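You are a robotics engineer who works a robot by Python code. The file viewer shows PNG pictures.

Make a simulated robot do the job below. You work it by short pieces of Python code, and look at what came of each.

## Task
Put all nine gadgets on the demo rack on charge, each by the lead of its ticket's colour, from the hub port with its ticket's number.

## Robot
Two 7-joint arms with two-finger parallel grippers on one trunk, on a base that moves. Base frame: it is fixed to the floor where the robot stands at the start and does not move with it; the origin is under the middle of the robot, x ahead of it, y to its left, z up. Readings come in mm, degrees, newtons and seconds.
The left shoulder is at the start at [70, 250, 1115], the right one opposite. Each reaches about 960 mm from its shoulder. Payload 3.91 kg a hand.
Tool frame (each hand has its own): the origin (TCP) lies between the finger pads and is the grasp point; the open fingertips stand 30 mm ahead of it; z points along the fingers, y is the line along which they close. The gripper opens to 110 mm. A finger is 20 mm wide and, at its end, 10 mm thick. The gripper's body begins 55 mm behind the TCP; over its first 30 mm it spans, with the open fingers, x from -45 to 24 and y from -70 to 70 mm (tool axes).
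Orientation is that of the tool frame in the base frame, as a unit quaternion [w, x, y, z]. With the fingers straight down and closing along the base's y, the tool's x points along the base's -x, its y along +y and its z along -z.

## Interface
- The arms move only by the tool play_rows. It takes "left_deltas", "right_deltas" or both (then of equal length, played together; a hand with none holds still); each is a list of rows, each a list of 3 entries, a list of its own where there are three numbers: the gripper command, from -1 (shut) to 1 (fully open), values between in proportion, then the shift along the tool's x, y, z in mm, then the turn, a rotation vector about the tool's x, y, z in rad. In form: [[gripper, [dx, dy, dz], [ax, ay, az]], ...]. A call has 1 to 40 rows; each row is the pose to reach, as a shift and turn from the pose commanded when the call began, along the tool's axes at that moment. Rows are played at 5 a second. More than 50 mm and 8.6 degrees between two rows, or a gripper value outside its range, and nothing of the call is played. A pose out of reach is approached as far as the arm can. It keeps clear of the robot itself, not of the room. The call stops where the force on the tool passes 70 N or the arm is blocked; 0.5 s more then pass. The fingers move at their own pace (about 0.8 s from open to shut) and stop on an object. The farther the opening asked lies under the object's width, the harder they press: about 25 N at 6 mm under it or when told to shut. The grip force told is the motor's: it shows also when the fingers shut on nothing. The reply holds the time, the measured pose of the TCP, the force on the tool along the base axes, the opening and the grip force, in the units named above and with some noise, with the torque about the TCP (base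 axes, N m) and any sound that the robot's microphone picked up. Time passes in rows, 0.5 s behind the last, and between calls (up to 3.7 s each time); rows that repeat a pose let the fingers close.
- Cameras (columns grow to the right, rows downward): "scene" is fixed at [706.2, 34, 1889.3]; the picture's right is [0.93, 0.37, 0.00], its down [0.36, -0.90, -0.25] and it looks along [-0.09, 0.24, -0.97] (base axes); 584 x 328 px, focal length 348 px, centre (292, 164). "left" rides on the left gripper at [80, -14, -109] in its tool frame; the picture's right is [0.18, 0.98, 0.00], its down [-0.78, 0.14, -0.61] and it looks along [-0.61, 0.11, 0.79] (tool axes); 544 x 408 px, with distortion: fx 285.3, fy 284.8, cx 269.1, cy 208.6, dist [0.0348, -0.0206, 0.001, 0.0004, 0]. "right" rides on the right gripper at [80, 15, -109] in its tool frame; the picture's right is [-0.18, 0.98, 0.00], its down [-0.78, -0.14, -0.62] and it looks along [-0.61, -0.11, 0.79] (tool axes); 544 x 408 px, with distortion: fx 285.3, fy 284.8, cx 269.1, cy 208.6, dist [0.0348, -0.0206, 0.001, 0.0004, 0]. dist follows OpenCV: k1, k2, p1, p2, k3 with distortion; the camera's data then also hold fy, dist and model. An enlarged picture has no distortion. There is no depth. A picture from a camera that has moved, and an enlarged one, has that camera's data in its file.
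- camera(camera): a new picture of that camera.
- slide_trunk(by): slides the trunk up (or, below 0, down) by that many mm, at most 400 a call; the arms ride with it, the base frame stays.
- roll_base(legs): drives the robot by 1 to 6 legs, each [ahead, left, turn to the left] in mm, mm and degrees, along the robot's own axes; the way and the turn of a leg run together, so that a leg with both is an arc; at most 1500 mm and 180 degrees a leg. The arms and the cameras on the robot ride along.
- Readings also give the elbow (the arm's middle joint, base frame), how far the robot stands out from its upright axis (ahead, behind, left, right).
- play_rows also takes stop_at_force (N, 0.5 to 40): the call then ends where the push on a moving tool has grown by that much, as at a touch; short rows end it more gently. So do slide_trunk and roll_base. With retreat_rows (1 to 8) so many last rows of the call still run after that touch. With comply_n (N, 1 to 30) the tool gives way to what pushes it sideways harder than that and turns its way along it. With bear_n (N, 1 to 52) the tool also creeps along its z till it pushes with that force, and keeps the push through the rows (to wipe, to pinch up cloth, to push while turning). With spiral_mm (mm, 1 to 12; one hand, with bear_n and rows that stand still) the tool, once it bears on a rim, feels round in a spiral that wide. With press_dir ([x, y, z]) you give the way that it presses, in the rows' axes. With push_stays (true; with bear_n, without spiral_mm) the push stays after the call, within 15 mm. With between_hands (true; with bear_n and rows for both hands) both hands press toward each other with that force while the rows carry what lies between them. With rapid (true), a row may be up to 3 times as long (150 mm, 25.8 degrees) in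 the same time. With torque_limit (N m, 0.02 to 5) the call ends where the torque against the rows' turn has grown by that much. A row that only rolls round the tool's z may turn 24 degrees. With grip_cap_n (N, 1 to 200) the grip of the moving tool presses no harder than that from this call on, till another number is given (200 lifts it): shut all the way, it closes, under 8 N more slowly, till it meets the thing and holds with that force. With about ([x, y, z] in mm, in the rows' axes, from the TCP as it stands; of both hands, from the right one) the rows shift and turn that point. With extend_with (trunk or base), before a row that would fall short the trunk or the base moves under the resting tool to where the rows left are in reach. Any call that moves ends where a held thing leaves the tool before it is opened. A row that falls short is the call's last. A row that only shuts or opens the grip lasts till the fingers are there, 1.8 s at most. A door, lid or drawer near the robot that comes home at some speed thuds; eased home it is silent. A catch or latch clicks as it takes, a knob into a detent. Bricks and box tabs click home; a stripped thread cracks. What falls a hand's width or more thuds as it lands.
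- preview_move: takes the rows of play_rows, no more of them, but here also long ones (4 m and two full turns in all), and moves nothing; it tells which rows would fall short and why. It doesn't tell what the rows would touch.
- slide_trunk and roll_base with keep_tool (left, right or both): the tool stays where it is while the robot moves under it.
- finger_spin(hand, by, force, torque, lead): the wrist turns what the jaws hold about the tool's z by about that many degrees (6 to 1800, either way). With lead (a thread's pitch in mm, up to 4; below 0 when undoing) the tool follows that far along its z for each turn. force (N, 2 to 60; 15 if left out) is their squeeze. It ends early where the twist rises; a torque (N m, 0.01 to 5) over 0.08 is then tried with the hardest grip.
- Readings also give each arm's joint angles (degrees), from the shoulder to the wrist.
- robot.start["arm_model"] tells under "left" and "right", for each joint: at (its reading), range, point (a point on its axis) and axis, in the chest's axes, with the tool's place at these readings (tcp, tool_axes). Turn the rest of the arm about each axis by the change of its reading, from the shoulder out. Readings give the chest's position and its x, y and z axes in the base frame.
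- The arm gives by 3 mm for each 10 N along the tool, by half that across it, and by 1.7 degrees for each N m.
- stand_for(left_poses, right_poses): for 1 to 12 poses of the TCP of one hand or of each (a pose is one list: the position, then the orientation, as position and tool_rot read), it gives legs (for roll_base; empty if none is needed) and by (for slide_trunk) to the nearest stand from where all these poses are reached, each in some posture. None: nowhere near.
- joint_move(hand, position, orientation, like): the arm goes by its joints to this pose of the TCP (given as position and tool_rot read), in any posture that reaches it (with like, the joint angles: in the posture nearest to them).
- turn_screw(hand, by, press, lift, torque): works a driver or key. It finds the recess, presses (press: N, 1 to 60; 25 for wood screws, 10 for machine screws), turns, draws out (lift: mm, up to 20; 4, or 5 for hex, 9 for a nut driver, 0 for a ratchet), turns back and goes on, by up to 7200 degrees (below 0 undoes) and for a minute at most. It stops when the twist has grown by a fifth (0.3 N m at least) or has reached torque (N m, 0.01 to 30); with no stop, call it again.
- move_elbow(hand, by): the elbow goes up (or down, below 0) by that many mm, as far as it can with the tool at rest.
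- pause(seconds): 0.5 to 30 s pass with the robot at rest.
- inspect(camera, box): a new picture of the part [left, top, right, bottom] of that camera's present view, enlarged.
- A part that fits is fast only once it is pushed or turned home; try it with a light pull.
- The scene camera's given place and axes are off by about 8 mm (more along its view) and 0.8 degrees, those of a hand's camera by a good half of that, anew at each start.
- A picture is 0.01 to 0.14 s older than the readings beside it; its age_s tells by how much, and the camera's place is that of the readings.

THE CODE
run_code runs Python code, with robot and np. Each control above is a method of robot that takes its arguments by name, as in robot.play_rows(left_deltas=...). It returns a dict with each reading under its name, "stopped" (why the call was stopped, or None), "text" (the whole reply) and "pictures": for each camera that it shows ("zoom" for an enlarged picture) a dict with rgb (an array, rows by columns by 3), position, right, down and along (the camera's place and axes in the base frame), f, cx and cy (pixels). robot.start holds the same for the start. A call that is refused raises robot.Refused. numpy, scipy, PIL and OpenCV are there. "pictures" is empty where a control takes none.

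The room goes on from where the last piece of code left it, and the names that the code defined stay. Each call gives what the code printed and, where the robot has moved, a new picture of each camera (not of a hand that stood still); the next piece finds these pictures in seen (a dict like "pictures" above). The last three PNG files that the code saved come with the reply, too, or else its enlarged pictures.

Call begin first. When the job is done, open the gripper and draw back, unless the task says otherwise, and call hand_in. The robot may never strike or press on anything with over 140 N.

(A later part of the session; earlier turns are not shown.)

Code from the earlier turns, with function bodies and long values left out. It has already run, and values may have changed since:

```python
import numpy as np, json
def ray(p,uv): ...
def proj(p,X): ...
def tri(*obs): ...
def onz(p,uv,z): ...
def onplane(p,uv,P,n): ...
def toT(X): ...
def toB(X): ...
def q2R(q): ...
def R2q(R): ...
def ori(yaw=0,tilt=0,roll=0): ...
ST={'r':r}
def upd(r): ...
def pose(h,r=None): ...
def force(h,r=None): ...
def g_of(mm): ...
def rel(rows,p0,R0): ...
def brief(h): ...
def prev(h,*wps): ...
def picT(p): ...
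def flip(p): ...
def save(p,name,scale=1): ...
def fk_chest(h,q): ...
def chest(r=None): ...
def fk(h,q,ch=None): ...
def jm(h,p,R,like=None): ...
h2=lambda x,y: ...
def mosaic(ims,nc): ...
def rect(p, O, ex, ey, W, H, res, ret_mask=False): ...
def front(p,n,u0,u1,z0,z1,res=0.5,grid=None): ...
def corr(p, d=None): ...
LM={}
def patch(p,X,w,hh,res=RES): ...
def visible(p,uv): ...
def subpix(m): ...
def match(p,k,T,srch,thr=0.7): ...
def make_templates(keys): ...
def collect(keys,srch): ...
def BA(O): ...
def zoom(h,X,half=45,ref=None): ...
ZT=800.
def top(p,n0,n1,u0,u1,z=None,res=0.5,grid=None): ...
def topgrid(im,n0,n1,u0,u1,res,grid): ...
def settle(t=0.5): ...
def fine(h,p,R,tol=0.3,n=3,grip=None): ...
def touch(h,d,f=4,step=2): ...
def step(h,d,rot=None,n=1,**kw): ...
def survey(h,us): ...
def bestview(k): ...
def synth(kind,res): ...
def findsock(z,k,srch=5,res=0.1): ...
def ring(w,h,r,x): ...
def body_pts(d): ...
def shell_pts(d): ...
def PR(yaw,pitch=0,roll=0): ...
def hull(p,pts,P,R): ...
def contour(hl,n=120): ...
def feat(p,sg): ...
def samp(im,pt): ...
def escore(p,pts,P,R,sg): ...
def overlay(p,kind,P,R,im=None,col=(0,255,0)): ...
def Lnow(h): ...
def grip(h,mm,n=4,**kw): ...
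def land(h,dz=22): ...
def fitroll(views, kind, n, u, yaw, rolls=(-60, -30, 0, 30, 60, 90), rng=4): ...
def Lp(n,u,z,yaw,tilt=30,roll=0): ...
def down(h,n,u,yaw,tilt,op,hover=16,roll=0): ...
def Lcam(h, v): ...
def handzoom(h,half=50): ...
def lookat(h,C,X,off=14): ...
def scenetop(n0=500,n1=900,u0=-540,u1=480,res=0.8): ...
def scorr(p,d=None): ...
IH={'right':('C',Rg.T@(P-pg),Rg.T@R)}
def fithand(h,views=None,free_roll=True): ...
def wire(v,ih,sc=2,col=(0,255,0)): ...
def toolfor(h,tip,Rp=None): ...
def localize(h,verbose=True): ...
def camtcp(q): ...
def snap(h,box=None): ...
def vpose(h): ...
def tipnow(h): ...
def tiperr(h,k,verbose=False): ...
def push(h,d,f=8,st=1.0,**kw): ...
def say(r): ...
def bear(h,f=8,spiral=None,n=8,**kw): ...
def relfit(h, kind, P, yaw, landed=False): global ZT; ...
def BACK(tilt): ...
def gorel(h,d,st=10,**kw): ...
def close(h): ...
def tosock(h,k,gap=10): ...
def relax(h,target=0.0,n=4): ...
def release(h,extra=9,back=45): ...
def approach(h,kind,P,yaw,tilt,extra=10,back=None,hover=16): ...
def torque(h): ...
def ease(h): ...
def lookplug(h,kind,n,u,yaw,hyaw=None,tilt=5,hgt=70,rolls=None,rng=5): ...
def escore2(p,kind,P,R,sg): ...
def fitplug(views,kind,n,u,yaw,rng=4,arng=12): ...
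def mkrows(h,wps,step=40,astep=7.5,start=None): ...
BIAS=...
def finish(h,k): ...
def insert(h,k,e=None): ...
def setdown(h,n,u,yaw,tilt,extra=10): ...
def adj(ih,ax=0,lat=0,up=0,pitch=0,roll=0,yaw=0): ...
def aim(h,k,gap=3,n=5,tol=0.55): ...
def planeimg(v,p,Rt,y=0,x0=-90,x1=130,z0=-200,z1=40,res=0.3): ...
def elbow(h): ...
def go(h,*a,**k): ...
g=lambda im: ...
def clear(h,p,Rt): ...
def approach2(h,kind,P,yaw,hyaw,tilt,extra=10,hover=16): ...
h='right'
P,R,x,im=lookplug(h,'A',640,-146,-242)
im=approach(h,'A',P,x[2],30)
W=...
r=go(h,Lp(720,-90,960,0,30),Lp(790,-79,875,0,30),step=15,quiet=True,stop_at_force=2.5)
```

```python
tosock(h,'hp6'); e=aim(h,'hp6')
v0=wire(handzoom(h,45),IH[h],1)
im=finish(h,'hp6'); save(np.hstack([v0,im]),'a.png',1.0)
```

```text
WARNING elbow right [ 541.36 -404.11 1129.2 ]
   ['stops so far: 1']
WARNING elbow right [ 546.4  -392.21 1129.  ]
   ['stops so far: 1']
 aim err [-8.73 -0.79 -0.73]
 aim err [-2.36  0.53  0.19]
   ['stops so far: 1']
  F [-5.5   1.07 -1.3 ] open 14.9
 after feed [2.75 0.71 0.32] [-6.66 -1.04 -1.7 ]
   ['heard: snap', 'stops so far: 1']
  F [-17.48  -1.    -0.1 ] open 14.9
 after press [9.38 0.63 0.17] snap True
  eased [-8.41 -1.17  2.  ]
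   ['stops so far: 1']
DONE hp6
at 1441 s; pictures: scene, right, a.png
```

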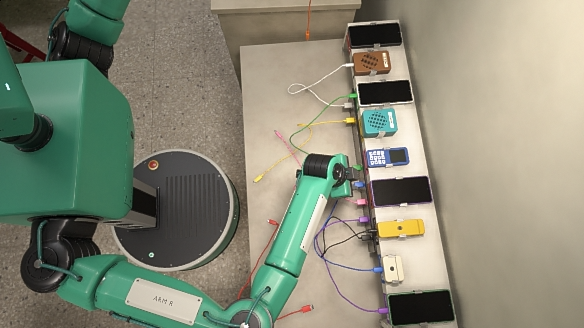

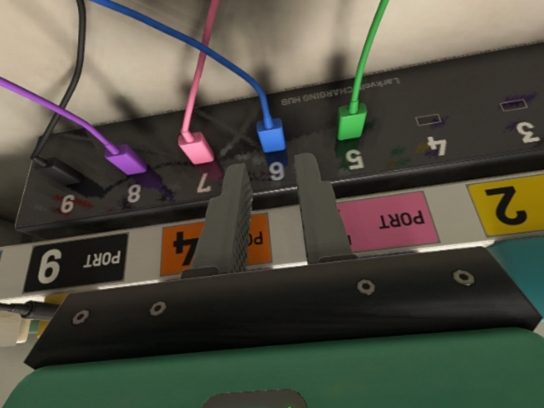

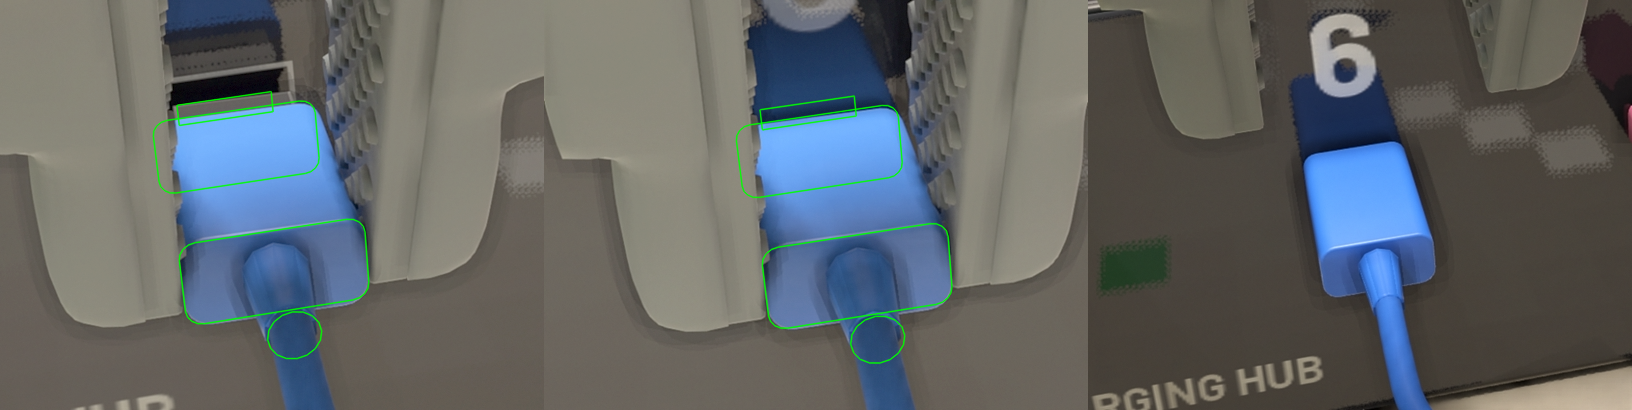

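```python
r=go(h,(*Lp(760,-100,1010,0,25),70),([500,-420,1080],ori(0,10),110),step=30,quiet=True)
h='left'
W=[Lp(620,240,1355,5,22),Lp(622,235,1298,0,18),Lp(720,60,1215,0,15),Lp(780,-90,1070,0,15),Lp(800,-125,1000,0,15)]
prev(h,*W)
r=go(h,W[0],step=10,astep=3,quiet=True); settle(3)
save(scenetop(),'b.png',1)
```

```text
every row is in reach
at 1456 s; pictures: scene, right, left, b.png
```

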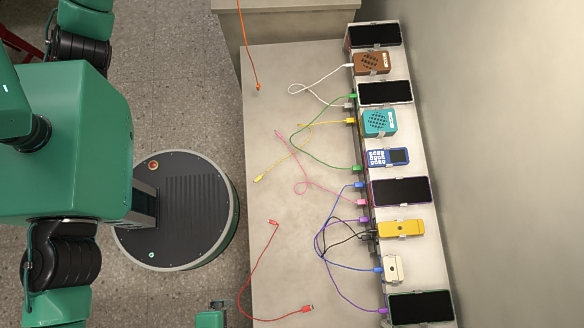

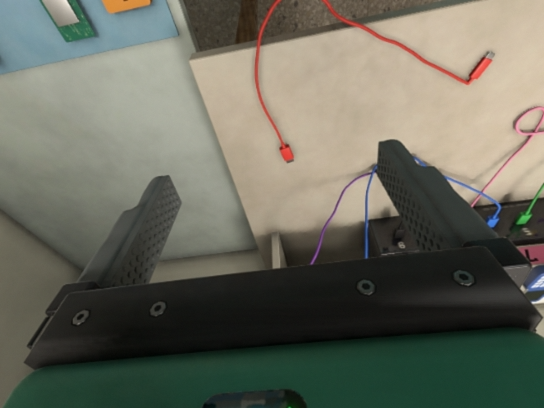

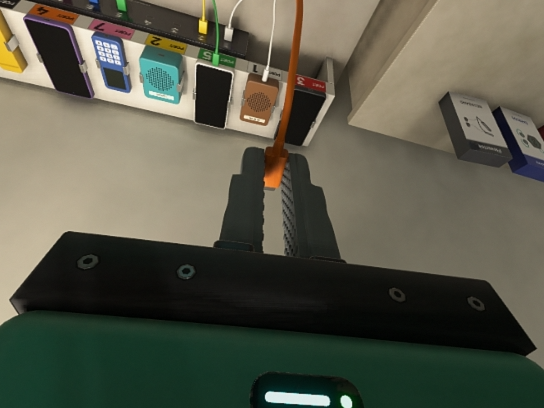

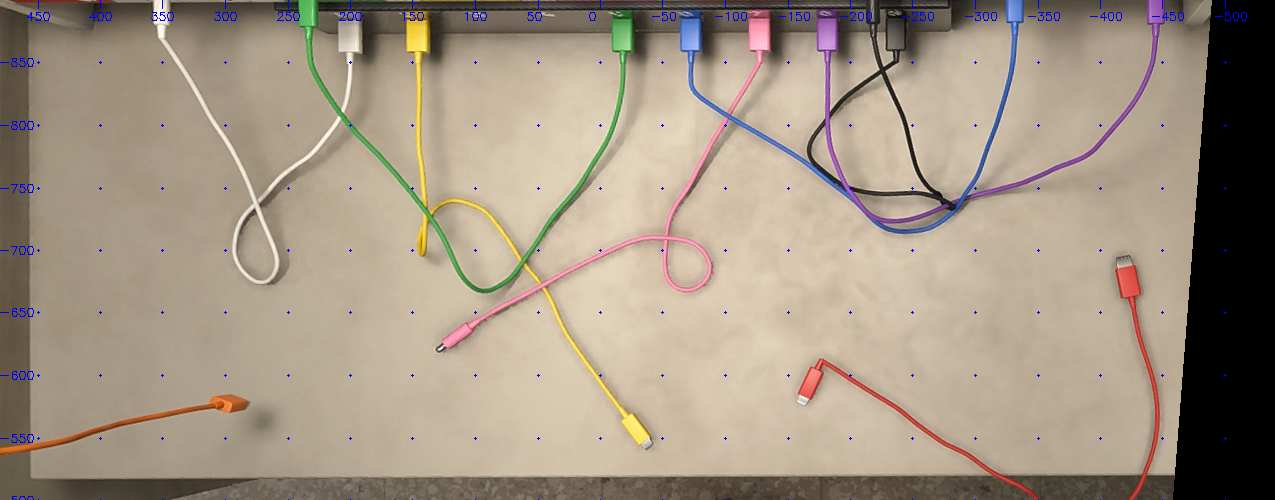

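```python
r=go(h,*W[1:],step=12,quiet=True,stop_at_force=2.5); print(r['stopped'],elbow(h))
v=handzoom(h,45)
save(mosaic([wire(v,IH[h],1),snap(h)['rgb']],2),'a.png',1.5); save(scenetop(),'b.png',1)
```

```text
None [ 553.48  193.02 1250.8 ]
at 1481 s; pictures: scene, left, a.png, b.png
```

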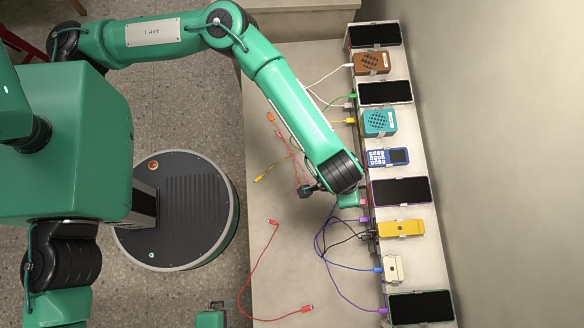

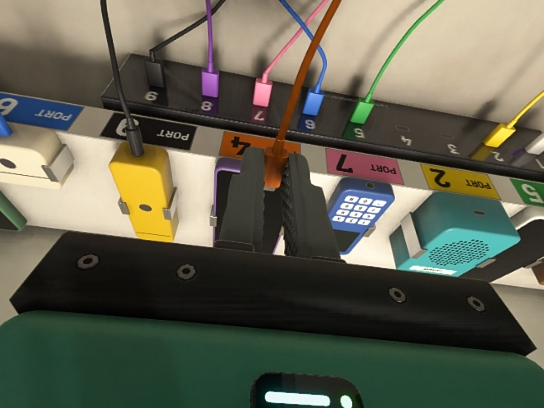

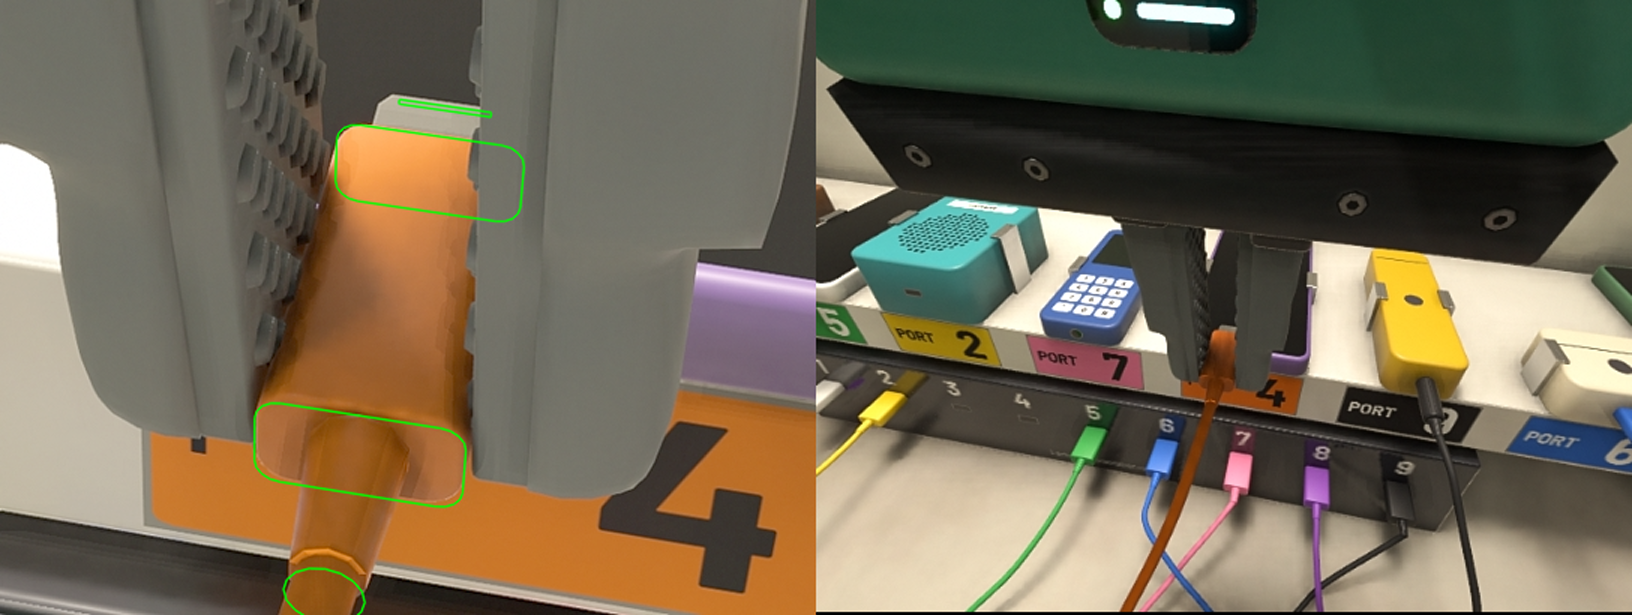

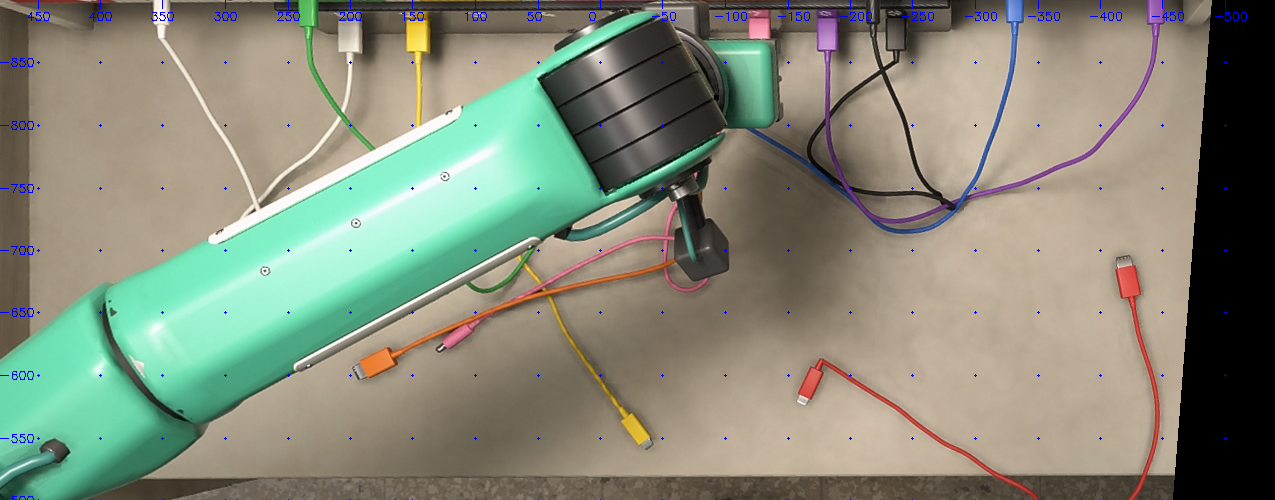

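```python
IH[h]=adj(IH[h],up=0.15)
tosock(h,'sorange'); e=aim(h,'sorange')
v0=wire(handzoom(h,45),IH[h],1)
if np.abs(e[1:]).max()<1.0:
    im=finish(h,'sorange'); save(np.hstack([v0,im]),'a.png',1.0)
else: save(v0,'a.png',1.5)
```

```text
['stops so far: 1']
   ['stops so far: 1']
 aim err [-9.14  1.83  0.07]
 aim err [-4.06  0.28 -0.46]
 aim err [-2.47  0.85  0.11]
 aim err [-3.32 -0.24 -0.16]
   ['stops so far: 1', "stopped in row 4 (left hand): the force on the tool changed by as much as was asked; the commanded pose now lies on the row's line, as far along as the tool got"]
  F [-0.4   0.76  2.1 ] open 10.6
 after feed [-0.8  -0.35  0.04] [-0.27  0.8   2.5 ]
NOT IN
at 1488 s; pictures: scene, left, a.png
```

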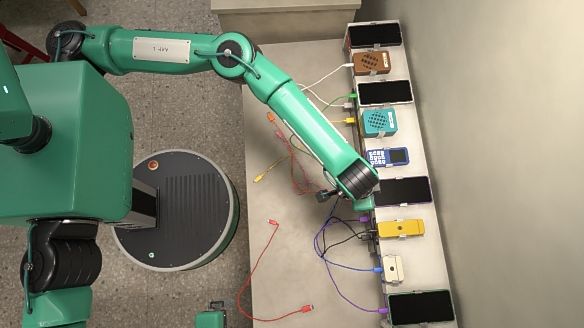

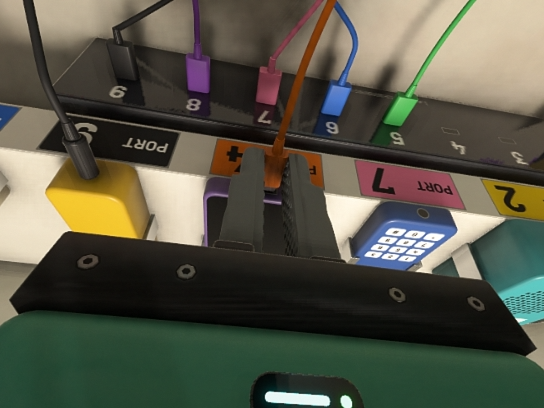

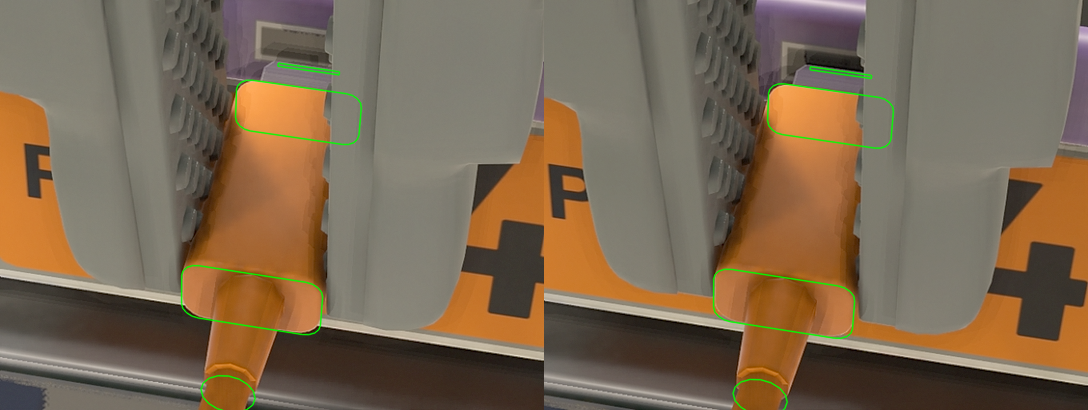

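```python
print(tiperr(h,'sorange',True), force(h), LM['sorange'], LM['sgreen'], LM['spurple'])
z=zoom(h,LM['sorange'],14)
save(wire(z,IH[h],2),'a.png')
```

```text
loc [ 0.   -0.35  0.32] ['tdpink', 'tppink', 'hd6', 'hd7', 'tpblack', 'hd8'] res 1.1
[-0.8  -0.35  0.04] [-0.27  0.8   2.5 ] [ 873.9  -125.18  941.18] [873.9  169.09 941.09] [ 873.9  -419.26  940.77]
at 1488 s; pictures: a.png
```

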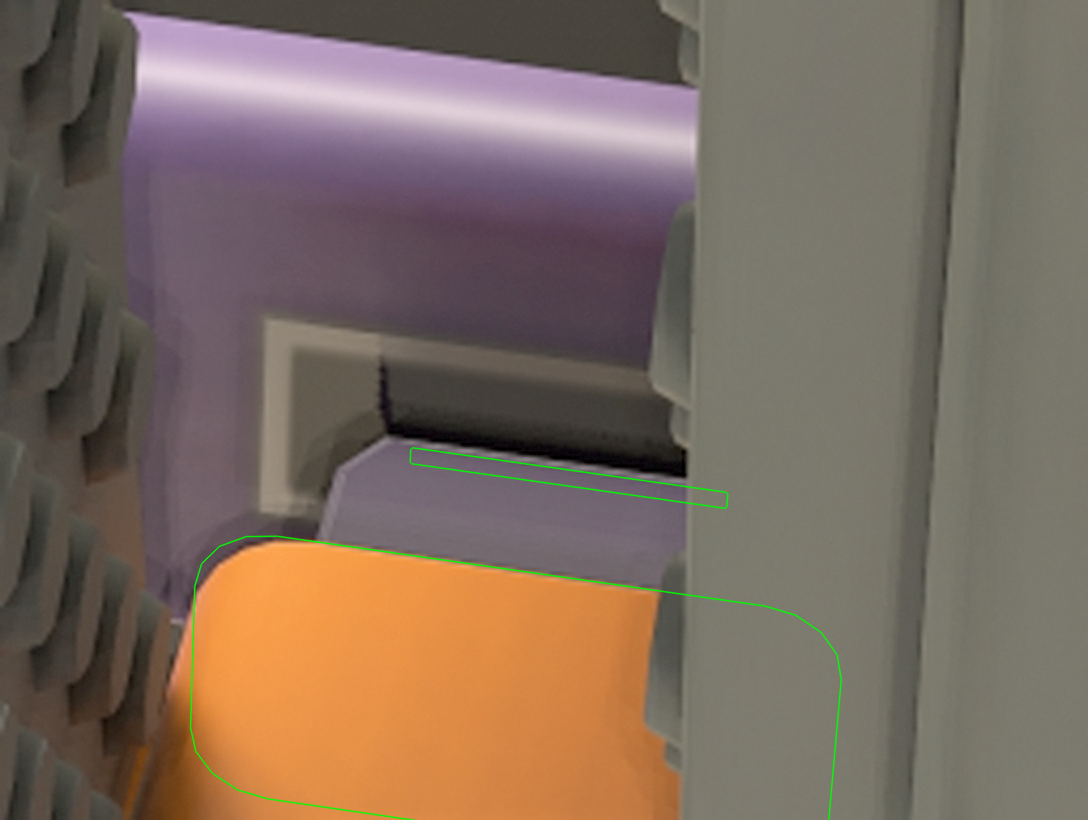

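```python
step(h,[-2.5,0.3,0.7],n=3); e=tiperr(h,'sorange'); print(e,force(h))
if abs(e[1])<0.8 and 0.2<e[2]<1.4:
    im=finish(h,'sorange'); save(im,'a.png',1.5)
```

```text
[-2.98  0.76  0.14] [-0.27  0.36 -0.4 ]
at 1488 s; pictures: scene, 2403_zoom.png, 2404_zoom.png
```

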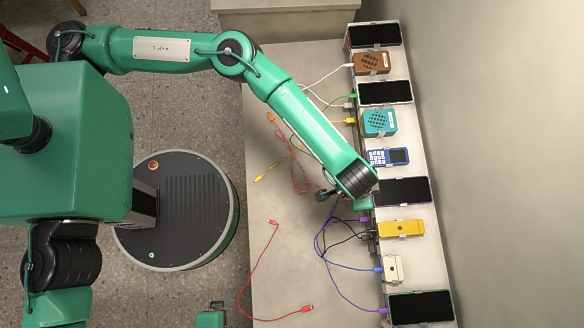

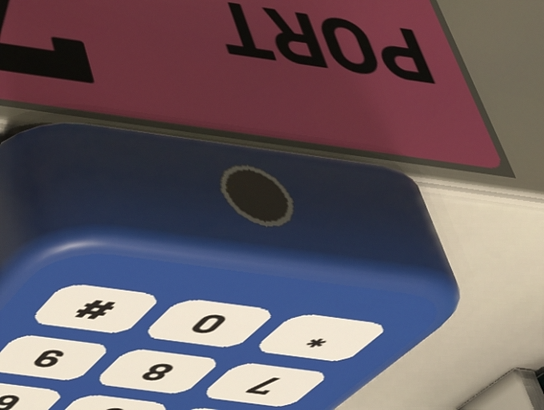

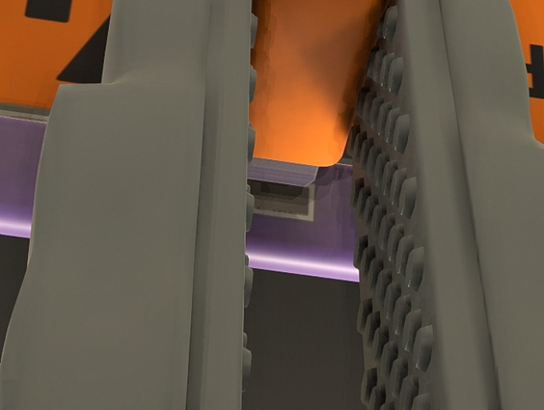

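```python
for i in range(3):
    step(h,[0,0.5*(0.1-e[1]),0.5*(0.7-e[2])],n=3); e=tiperr(h,'sorange'); print(e)
    if abs(e[1]-0.1)<0.5 and abs(e[2]-0.7)<0.45: break
im=finish(h,'sorange'); save(im,'a.png',1.5)
```

```text
[-3.25 -0.14  0.25]
[-3.41 -0.62  0.69]
[-3.25 -0.33  0.87]
   ['stops so far: 1', "stopped in row 11 (left hand): the force on the tool changed by as much as was asked; the commanded pose now lies on the row's line, as far along as the tool got"]
  F [-1.34  1.12  0.5 ] open 10.6
 after feed [ 1.67 -0.19  0.17] [-1.21  0.71 -0.5 ]
   ['heard: snap', 'stops so far: 1']
  F [-12.12   2.58  -0.3 ] open 10.6
 after press [ 6.73 -0.05  0.06] snap True
  eased [-6.17  2.18  1.  ]
   ['stops so far: 1']
DONE sorange
at 1501 s; pictures: scene, left, a.png
```

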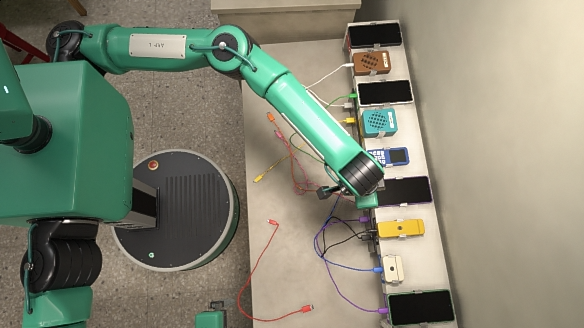

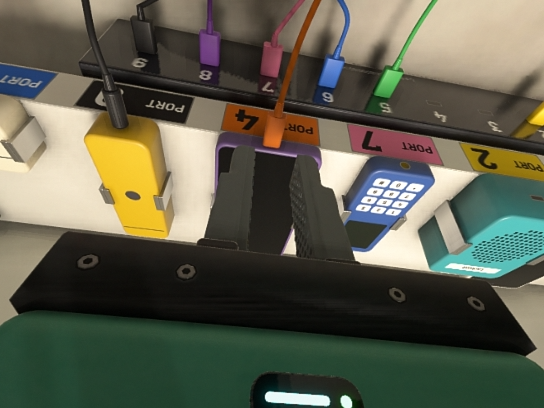

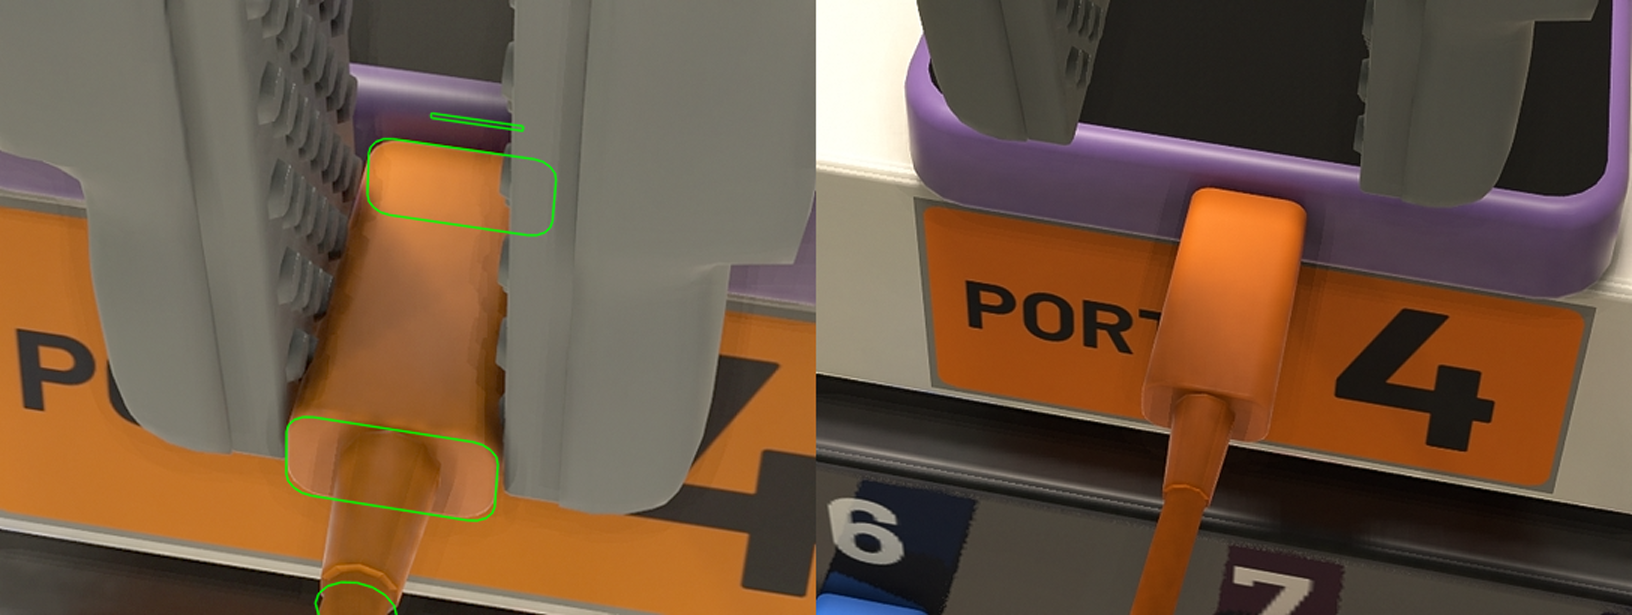

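```python
W=[(*Lp(760,-60,1060,10,10),70),Lp(660,120,1040,70,5),Lp(620,165,960,115,5)]
prev(h,*W)
r=go(h,*W,quiet=True)
P,R,x,im=lookplug(h,'A',610,179,115,hgt=85); print(ST['r']['left_joint angles'],elbow(h))
save(mosaic([im,snap(h)['rgb']],2),'a.png',1.5)
```

```text
every row is in reach
   ['stops so far: 1']
fit [611.52 179.5  116.13]
[115.8, 33.5, -126.9, 113.9, -77.5, 67.1, 5.1] [ 484.52  460.82 1271.9 ]
at 1507 s; pictures: scene, left, a.png
```

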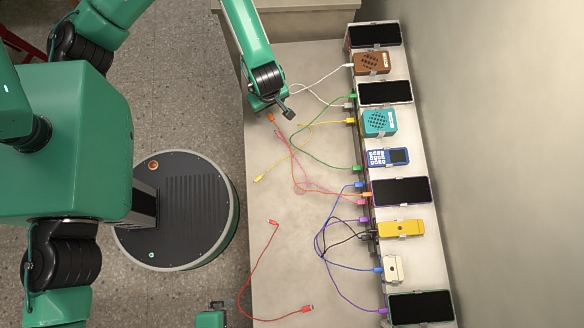

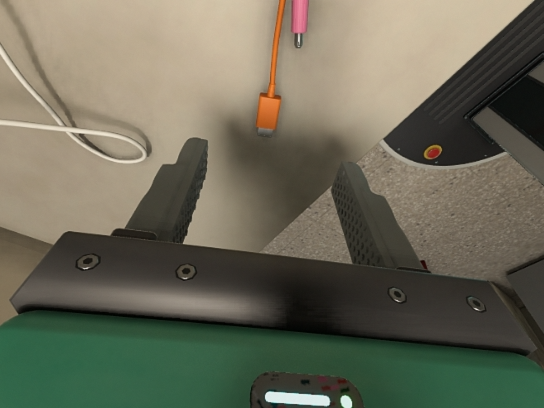

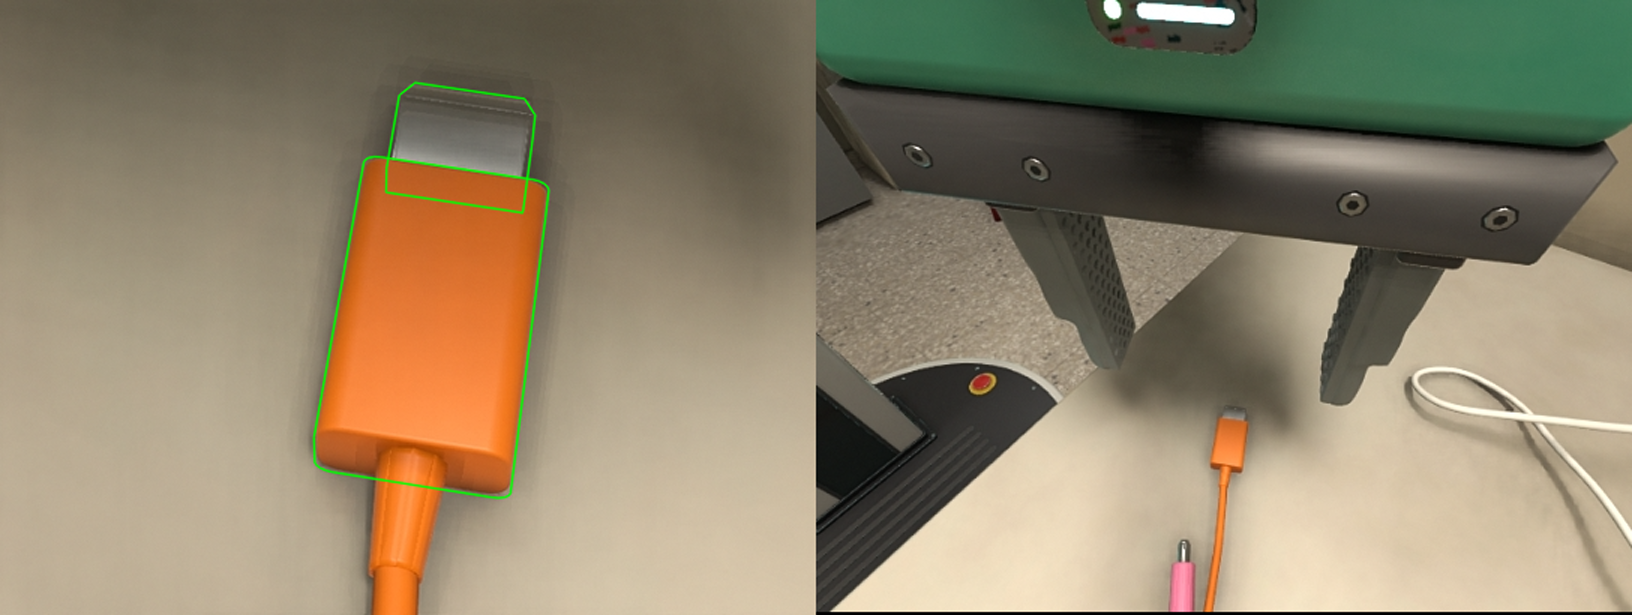

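```python
prev(h,Lp(615,172,ZT+80,116,30),Lp(615,172,ZT,116,30))
r=go(h,(*Lp(616,170,ZT+80,x[2],30),26),step=15,quiet=True)
im=approach(h,'A',P,x[2],30)
close(h); r=gorel(h,[8,-12,40],st=8)
save(mosaic([im,wire(handzoom(h,45),IH[h],1)],2),'a.png',1.5)
```

```text
every row is in reach
   ['stops so far: 1']
hover [15.92 -0.92 -0.06]
landed True [614.91 168.56 800.23] L(cam) [614.15 173.1  800.67] e [20.34 -1.03 -0.07] want 19.6
closed 15.7 15.0 24.9 [-0.49 -0.54 -1.1 ]
at 1521 s; pictures: scene, left, a.png
```

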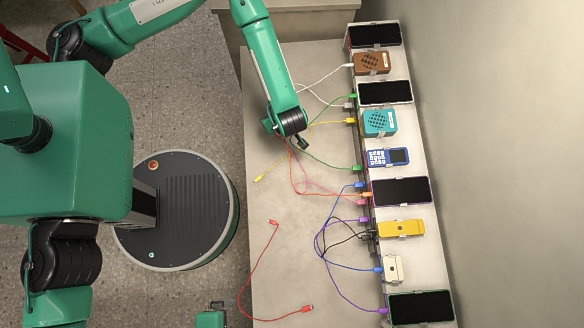

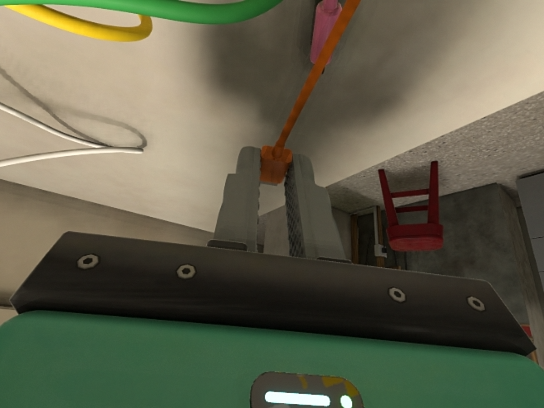

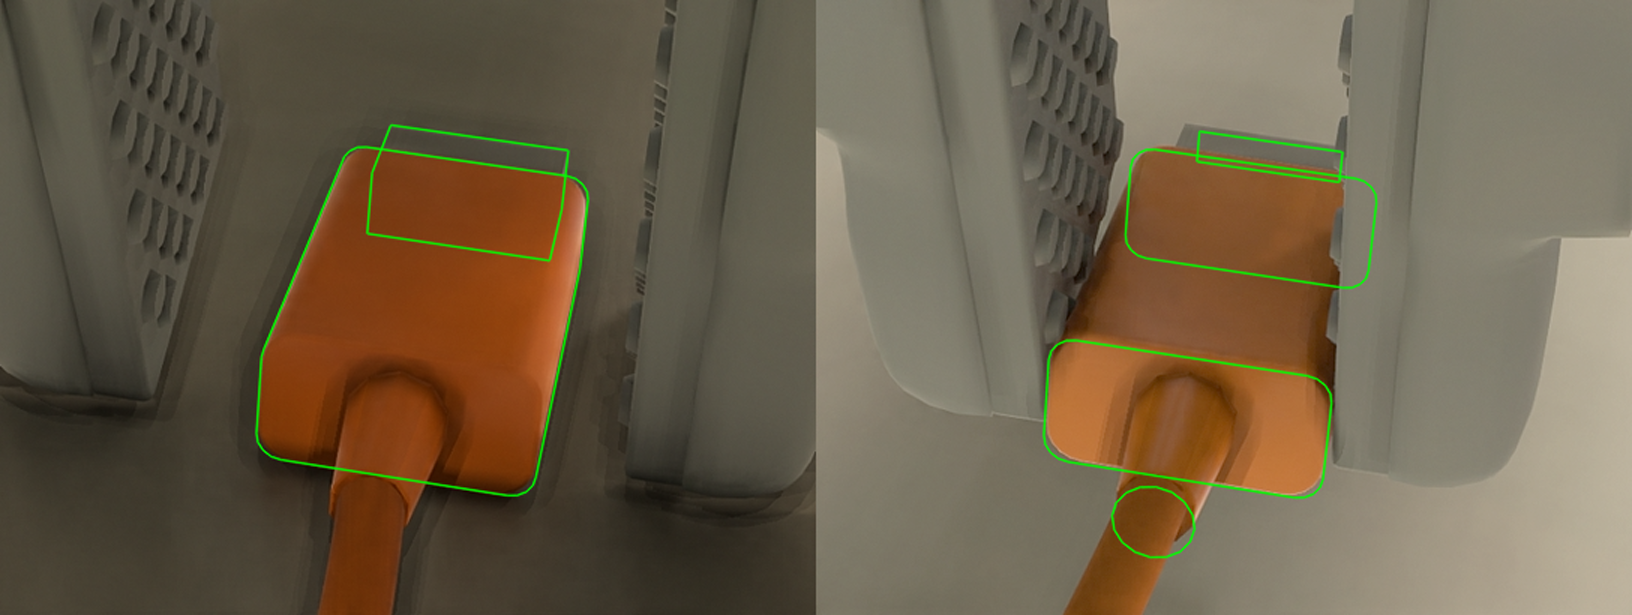

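```python
IH[h]=adj(IH[h],up=0.15)
W=[Lp(635,130,940,116,20),Lp(660,80,990,60,15),Lp(690,45,990,0,25),Lp(770,25,900,0,30)]
prev(h,*W)
r=go(h,*W,step=15,quiet=True,stop_at_force=2.5); print(r['stopped'],elbow(h))
save(snap(h),'a.png',1.5); save(scenetop(),'b.png',1)
```

```text
every row is in reach
None [ 551.86  352.05 1223.2 ]
at 1537 s; pictures: scene, left, a.png, b.png
```

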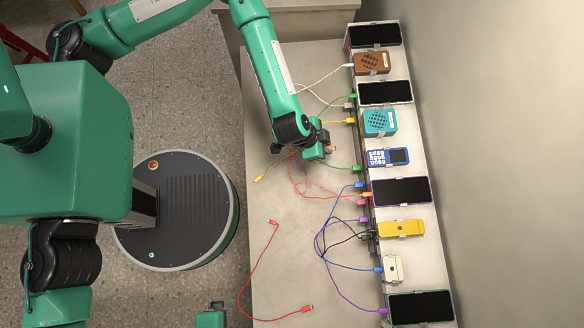

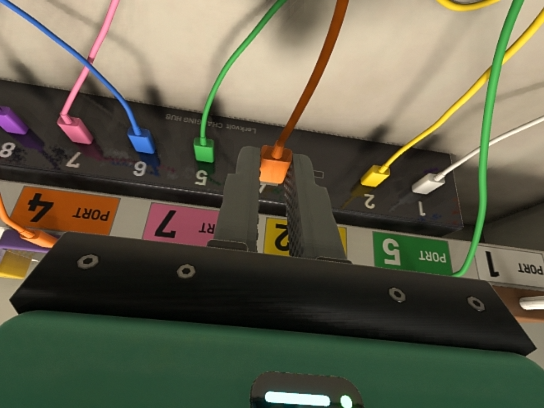

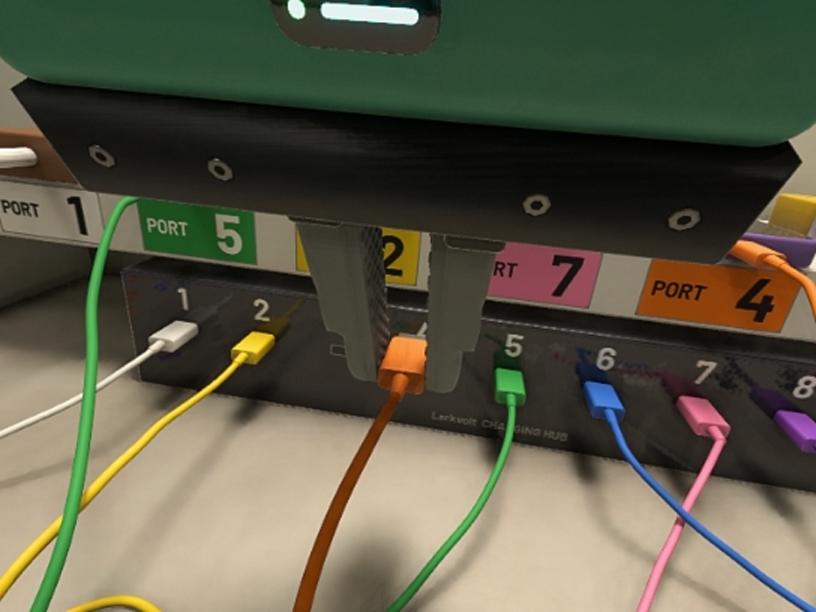

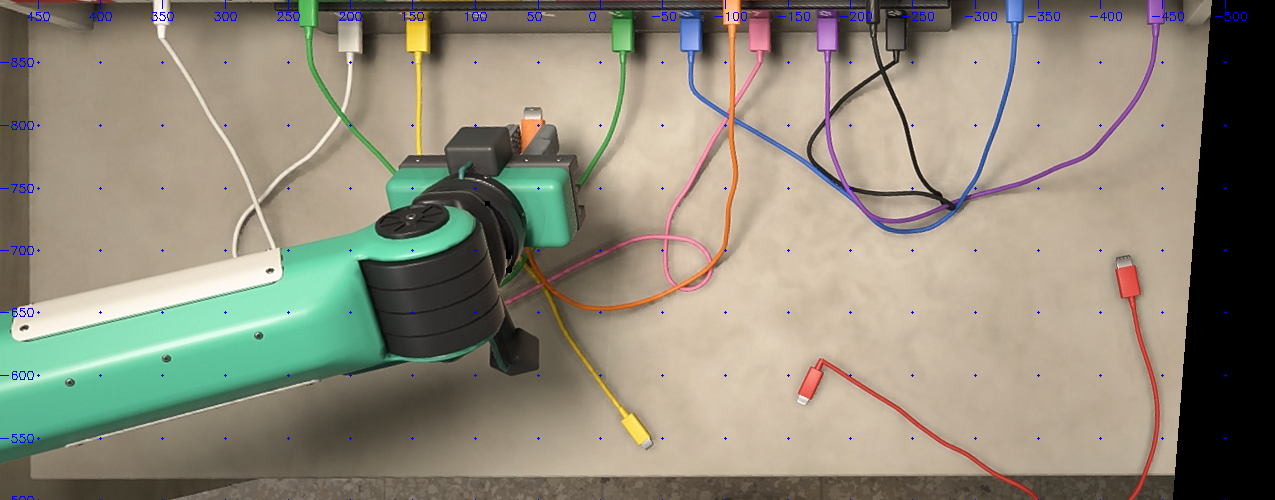

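```python
BIAS[('left','A')]=(0.1,0.2); BIAS[('left','C')]=(0.05,0.5); BIAS[('left','B')]=(0.1,0.2)
tosock(h,'hp4'); e=aim(h,'hp4')
v0=wire(handzoom(h,45),IH[h],1)
if np.abs(e[1:]).max()<1.1:
    im=finish(h,'hp4'); save(np.hstack([v0,im]),'a.png',1.0)
else: save(v0,'a.png',1.5)
```

```text
['stops so far: 1']
   ['stops so far: 1']
 aim err [-7.51  0.18 -0.56]
 aim err [-3.05 -0.02  0.15]
   ['stops so far: 1']
  F [-4.47 -0.23  0.9 ] open 14.9
 after feed [2.25 0.15 0.99] [-4.56  0.93  0.3 ]
   ['heard: snap', 'stops so far: 1']
  F [-15.25   1.01   1.2 ] open 14.9
 after press [ 9.03 -0.08  0.64] snap True
  eased [-11.63   0.43   0.3 ]
   ['stops so far: 1']
DONE hp4
at 1550 s; pictures: scene, left, a.png
```

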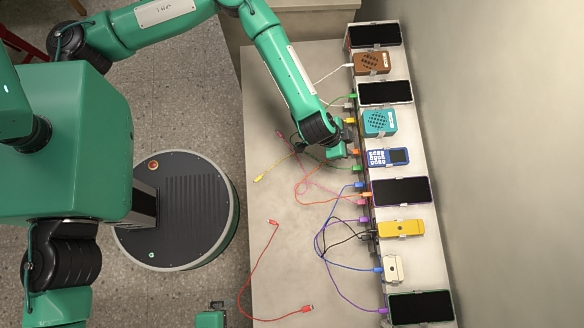

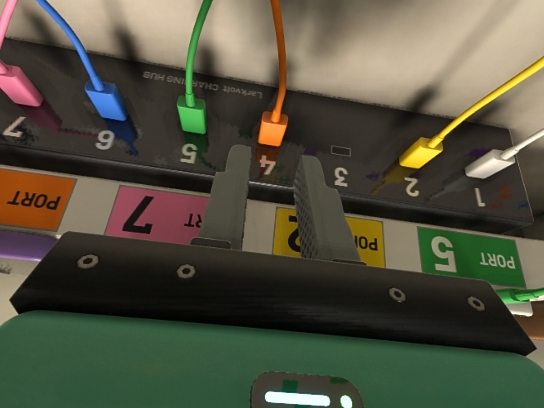

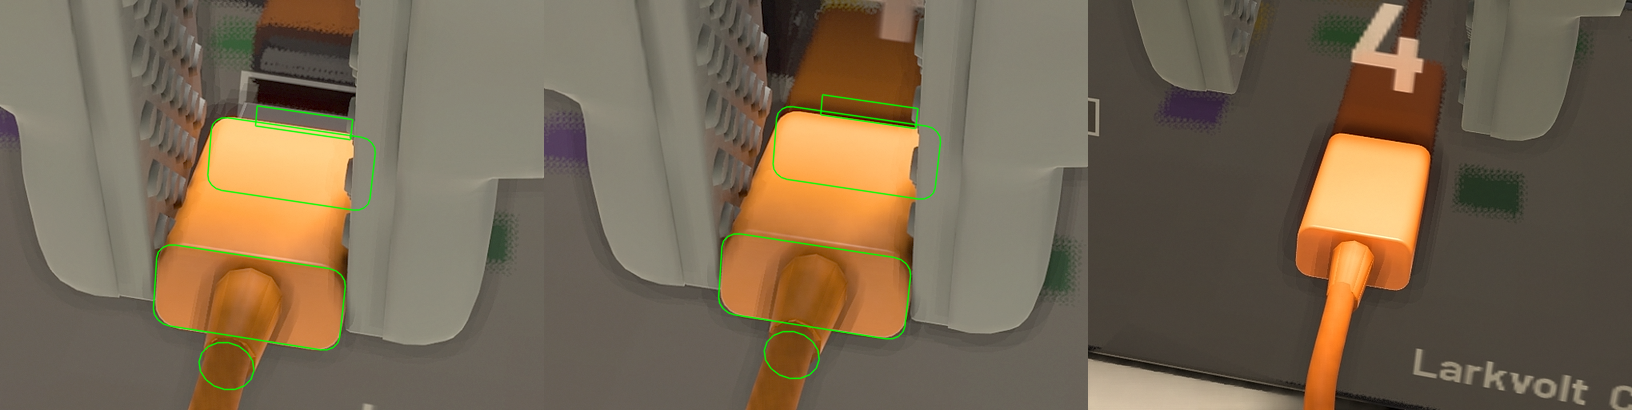

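```python
r=go(h,(*Lp(750,60,1020,0,25),70),([480,450,1130],ori(10,10),110),step=30,quiet=True); print(elbow(h))
h='right'
P,R,x,im=lookplug(h,'A',680,-422,10); print(elbow(h))
save(im,'a.png',1.2); save(scenetop(),'b.png',1)
```

```text
[ 186.06  649.07 1145.3 ]
   ['stops so far: 1']
fit [ 673.8  -417.78   11.21]
[ 336.83 -616.24 1140.8 ]
at 1557 s; pictures: scene, right, left, a.png, b.png
```

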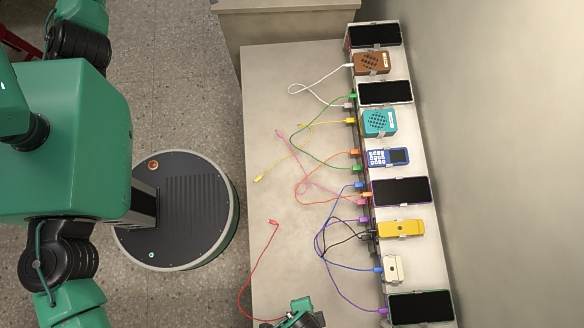

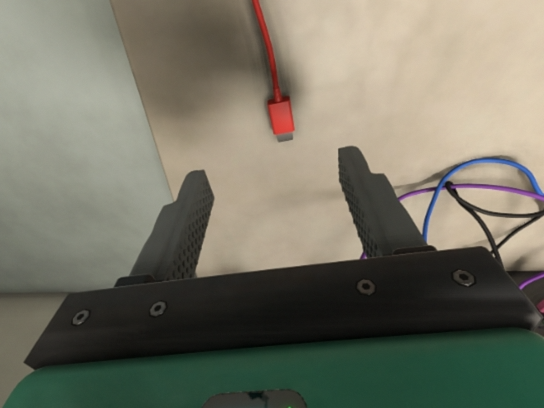

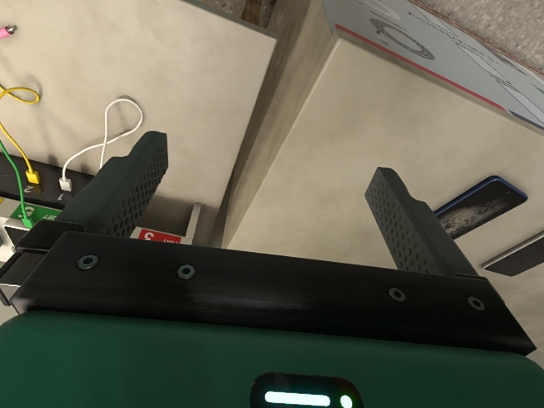

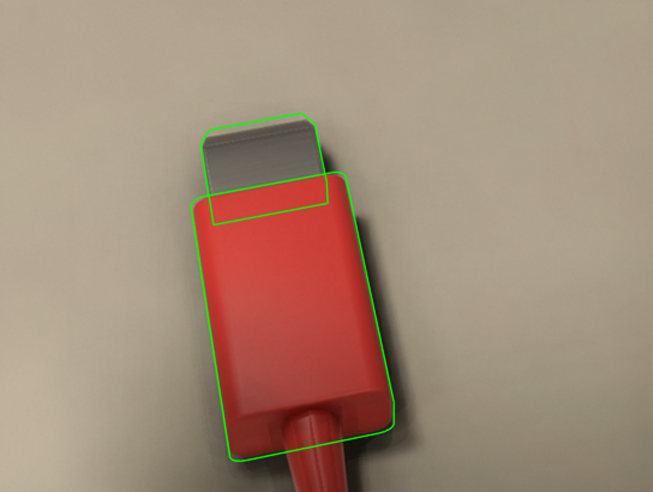

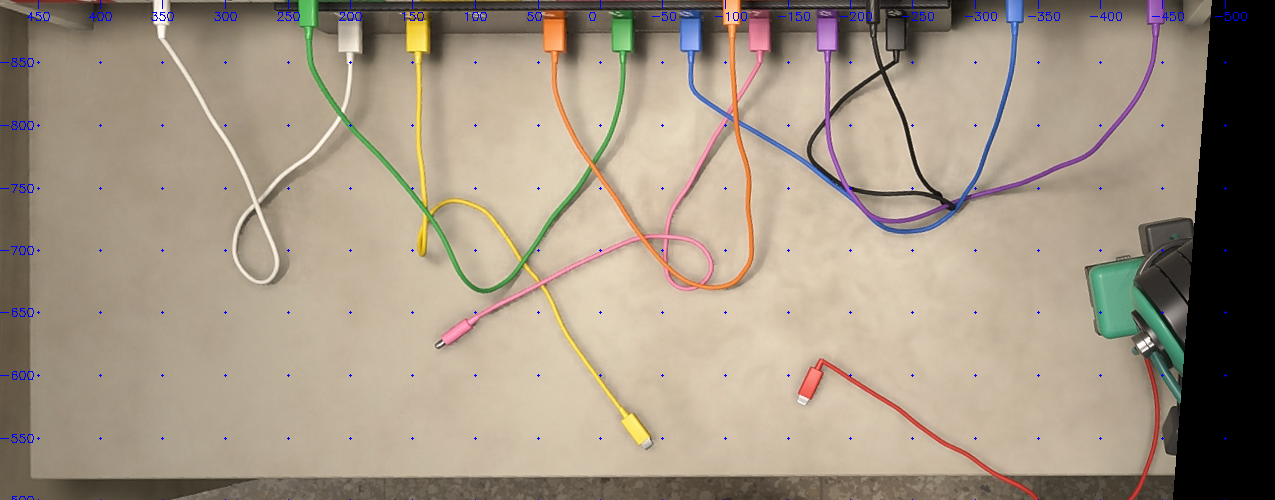

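```python
r=go(h,(*Lp(660,-421,ZT+70,x[2],30),26),step=15,quiet=True)
im=approach(h,'A',P,x[2],30); print(elbow(h))
close(h); r=gorel(h,[0,0,40],st=8)
save(mosaic([im,wire(handzoom(h,45),IH[h],1)],2),'a.png',1.5)
```

```text
WARNING elbow right [ 272.41 -637.19 1120.5 ]
   ['stops so far: 1']
hover [14.47 -0.55  0.05]
landed True [ 661.75 -421.21  800.23] L(cam) [ 662.07 -419.77  799.99] e [22.15  0.02  0.51] want 19.6
[ 268.2  -639.57 1115.6 ]
closed 15.8 14.9 25.3 [-0.72 -0.09 -0.5 ]
at 1568 s; pictures: scene, right, a.png
```

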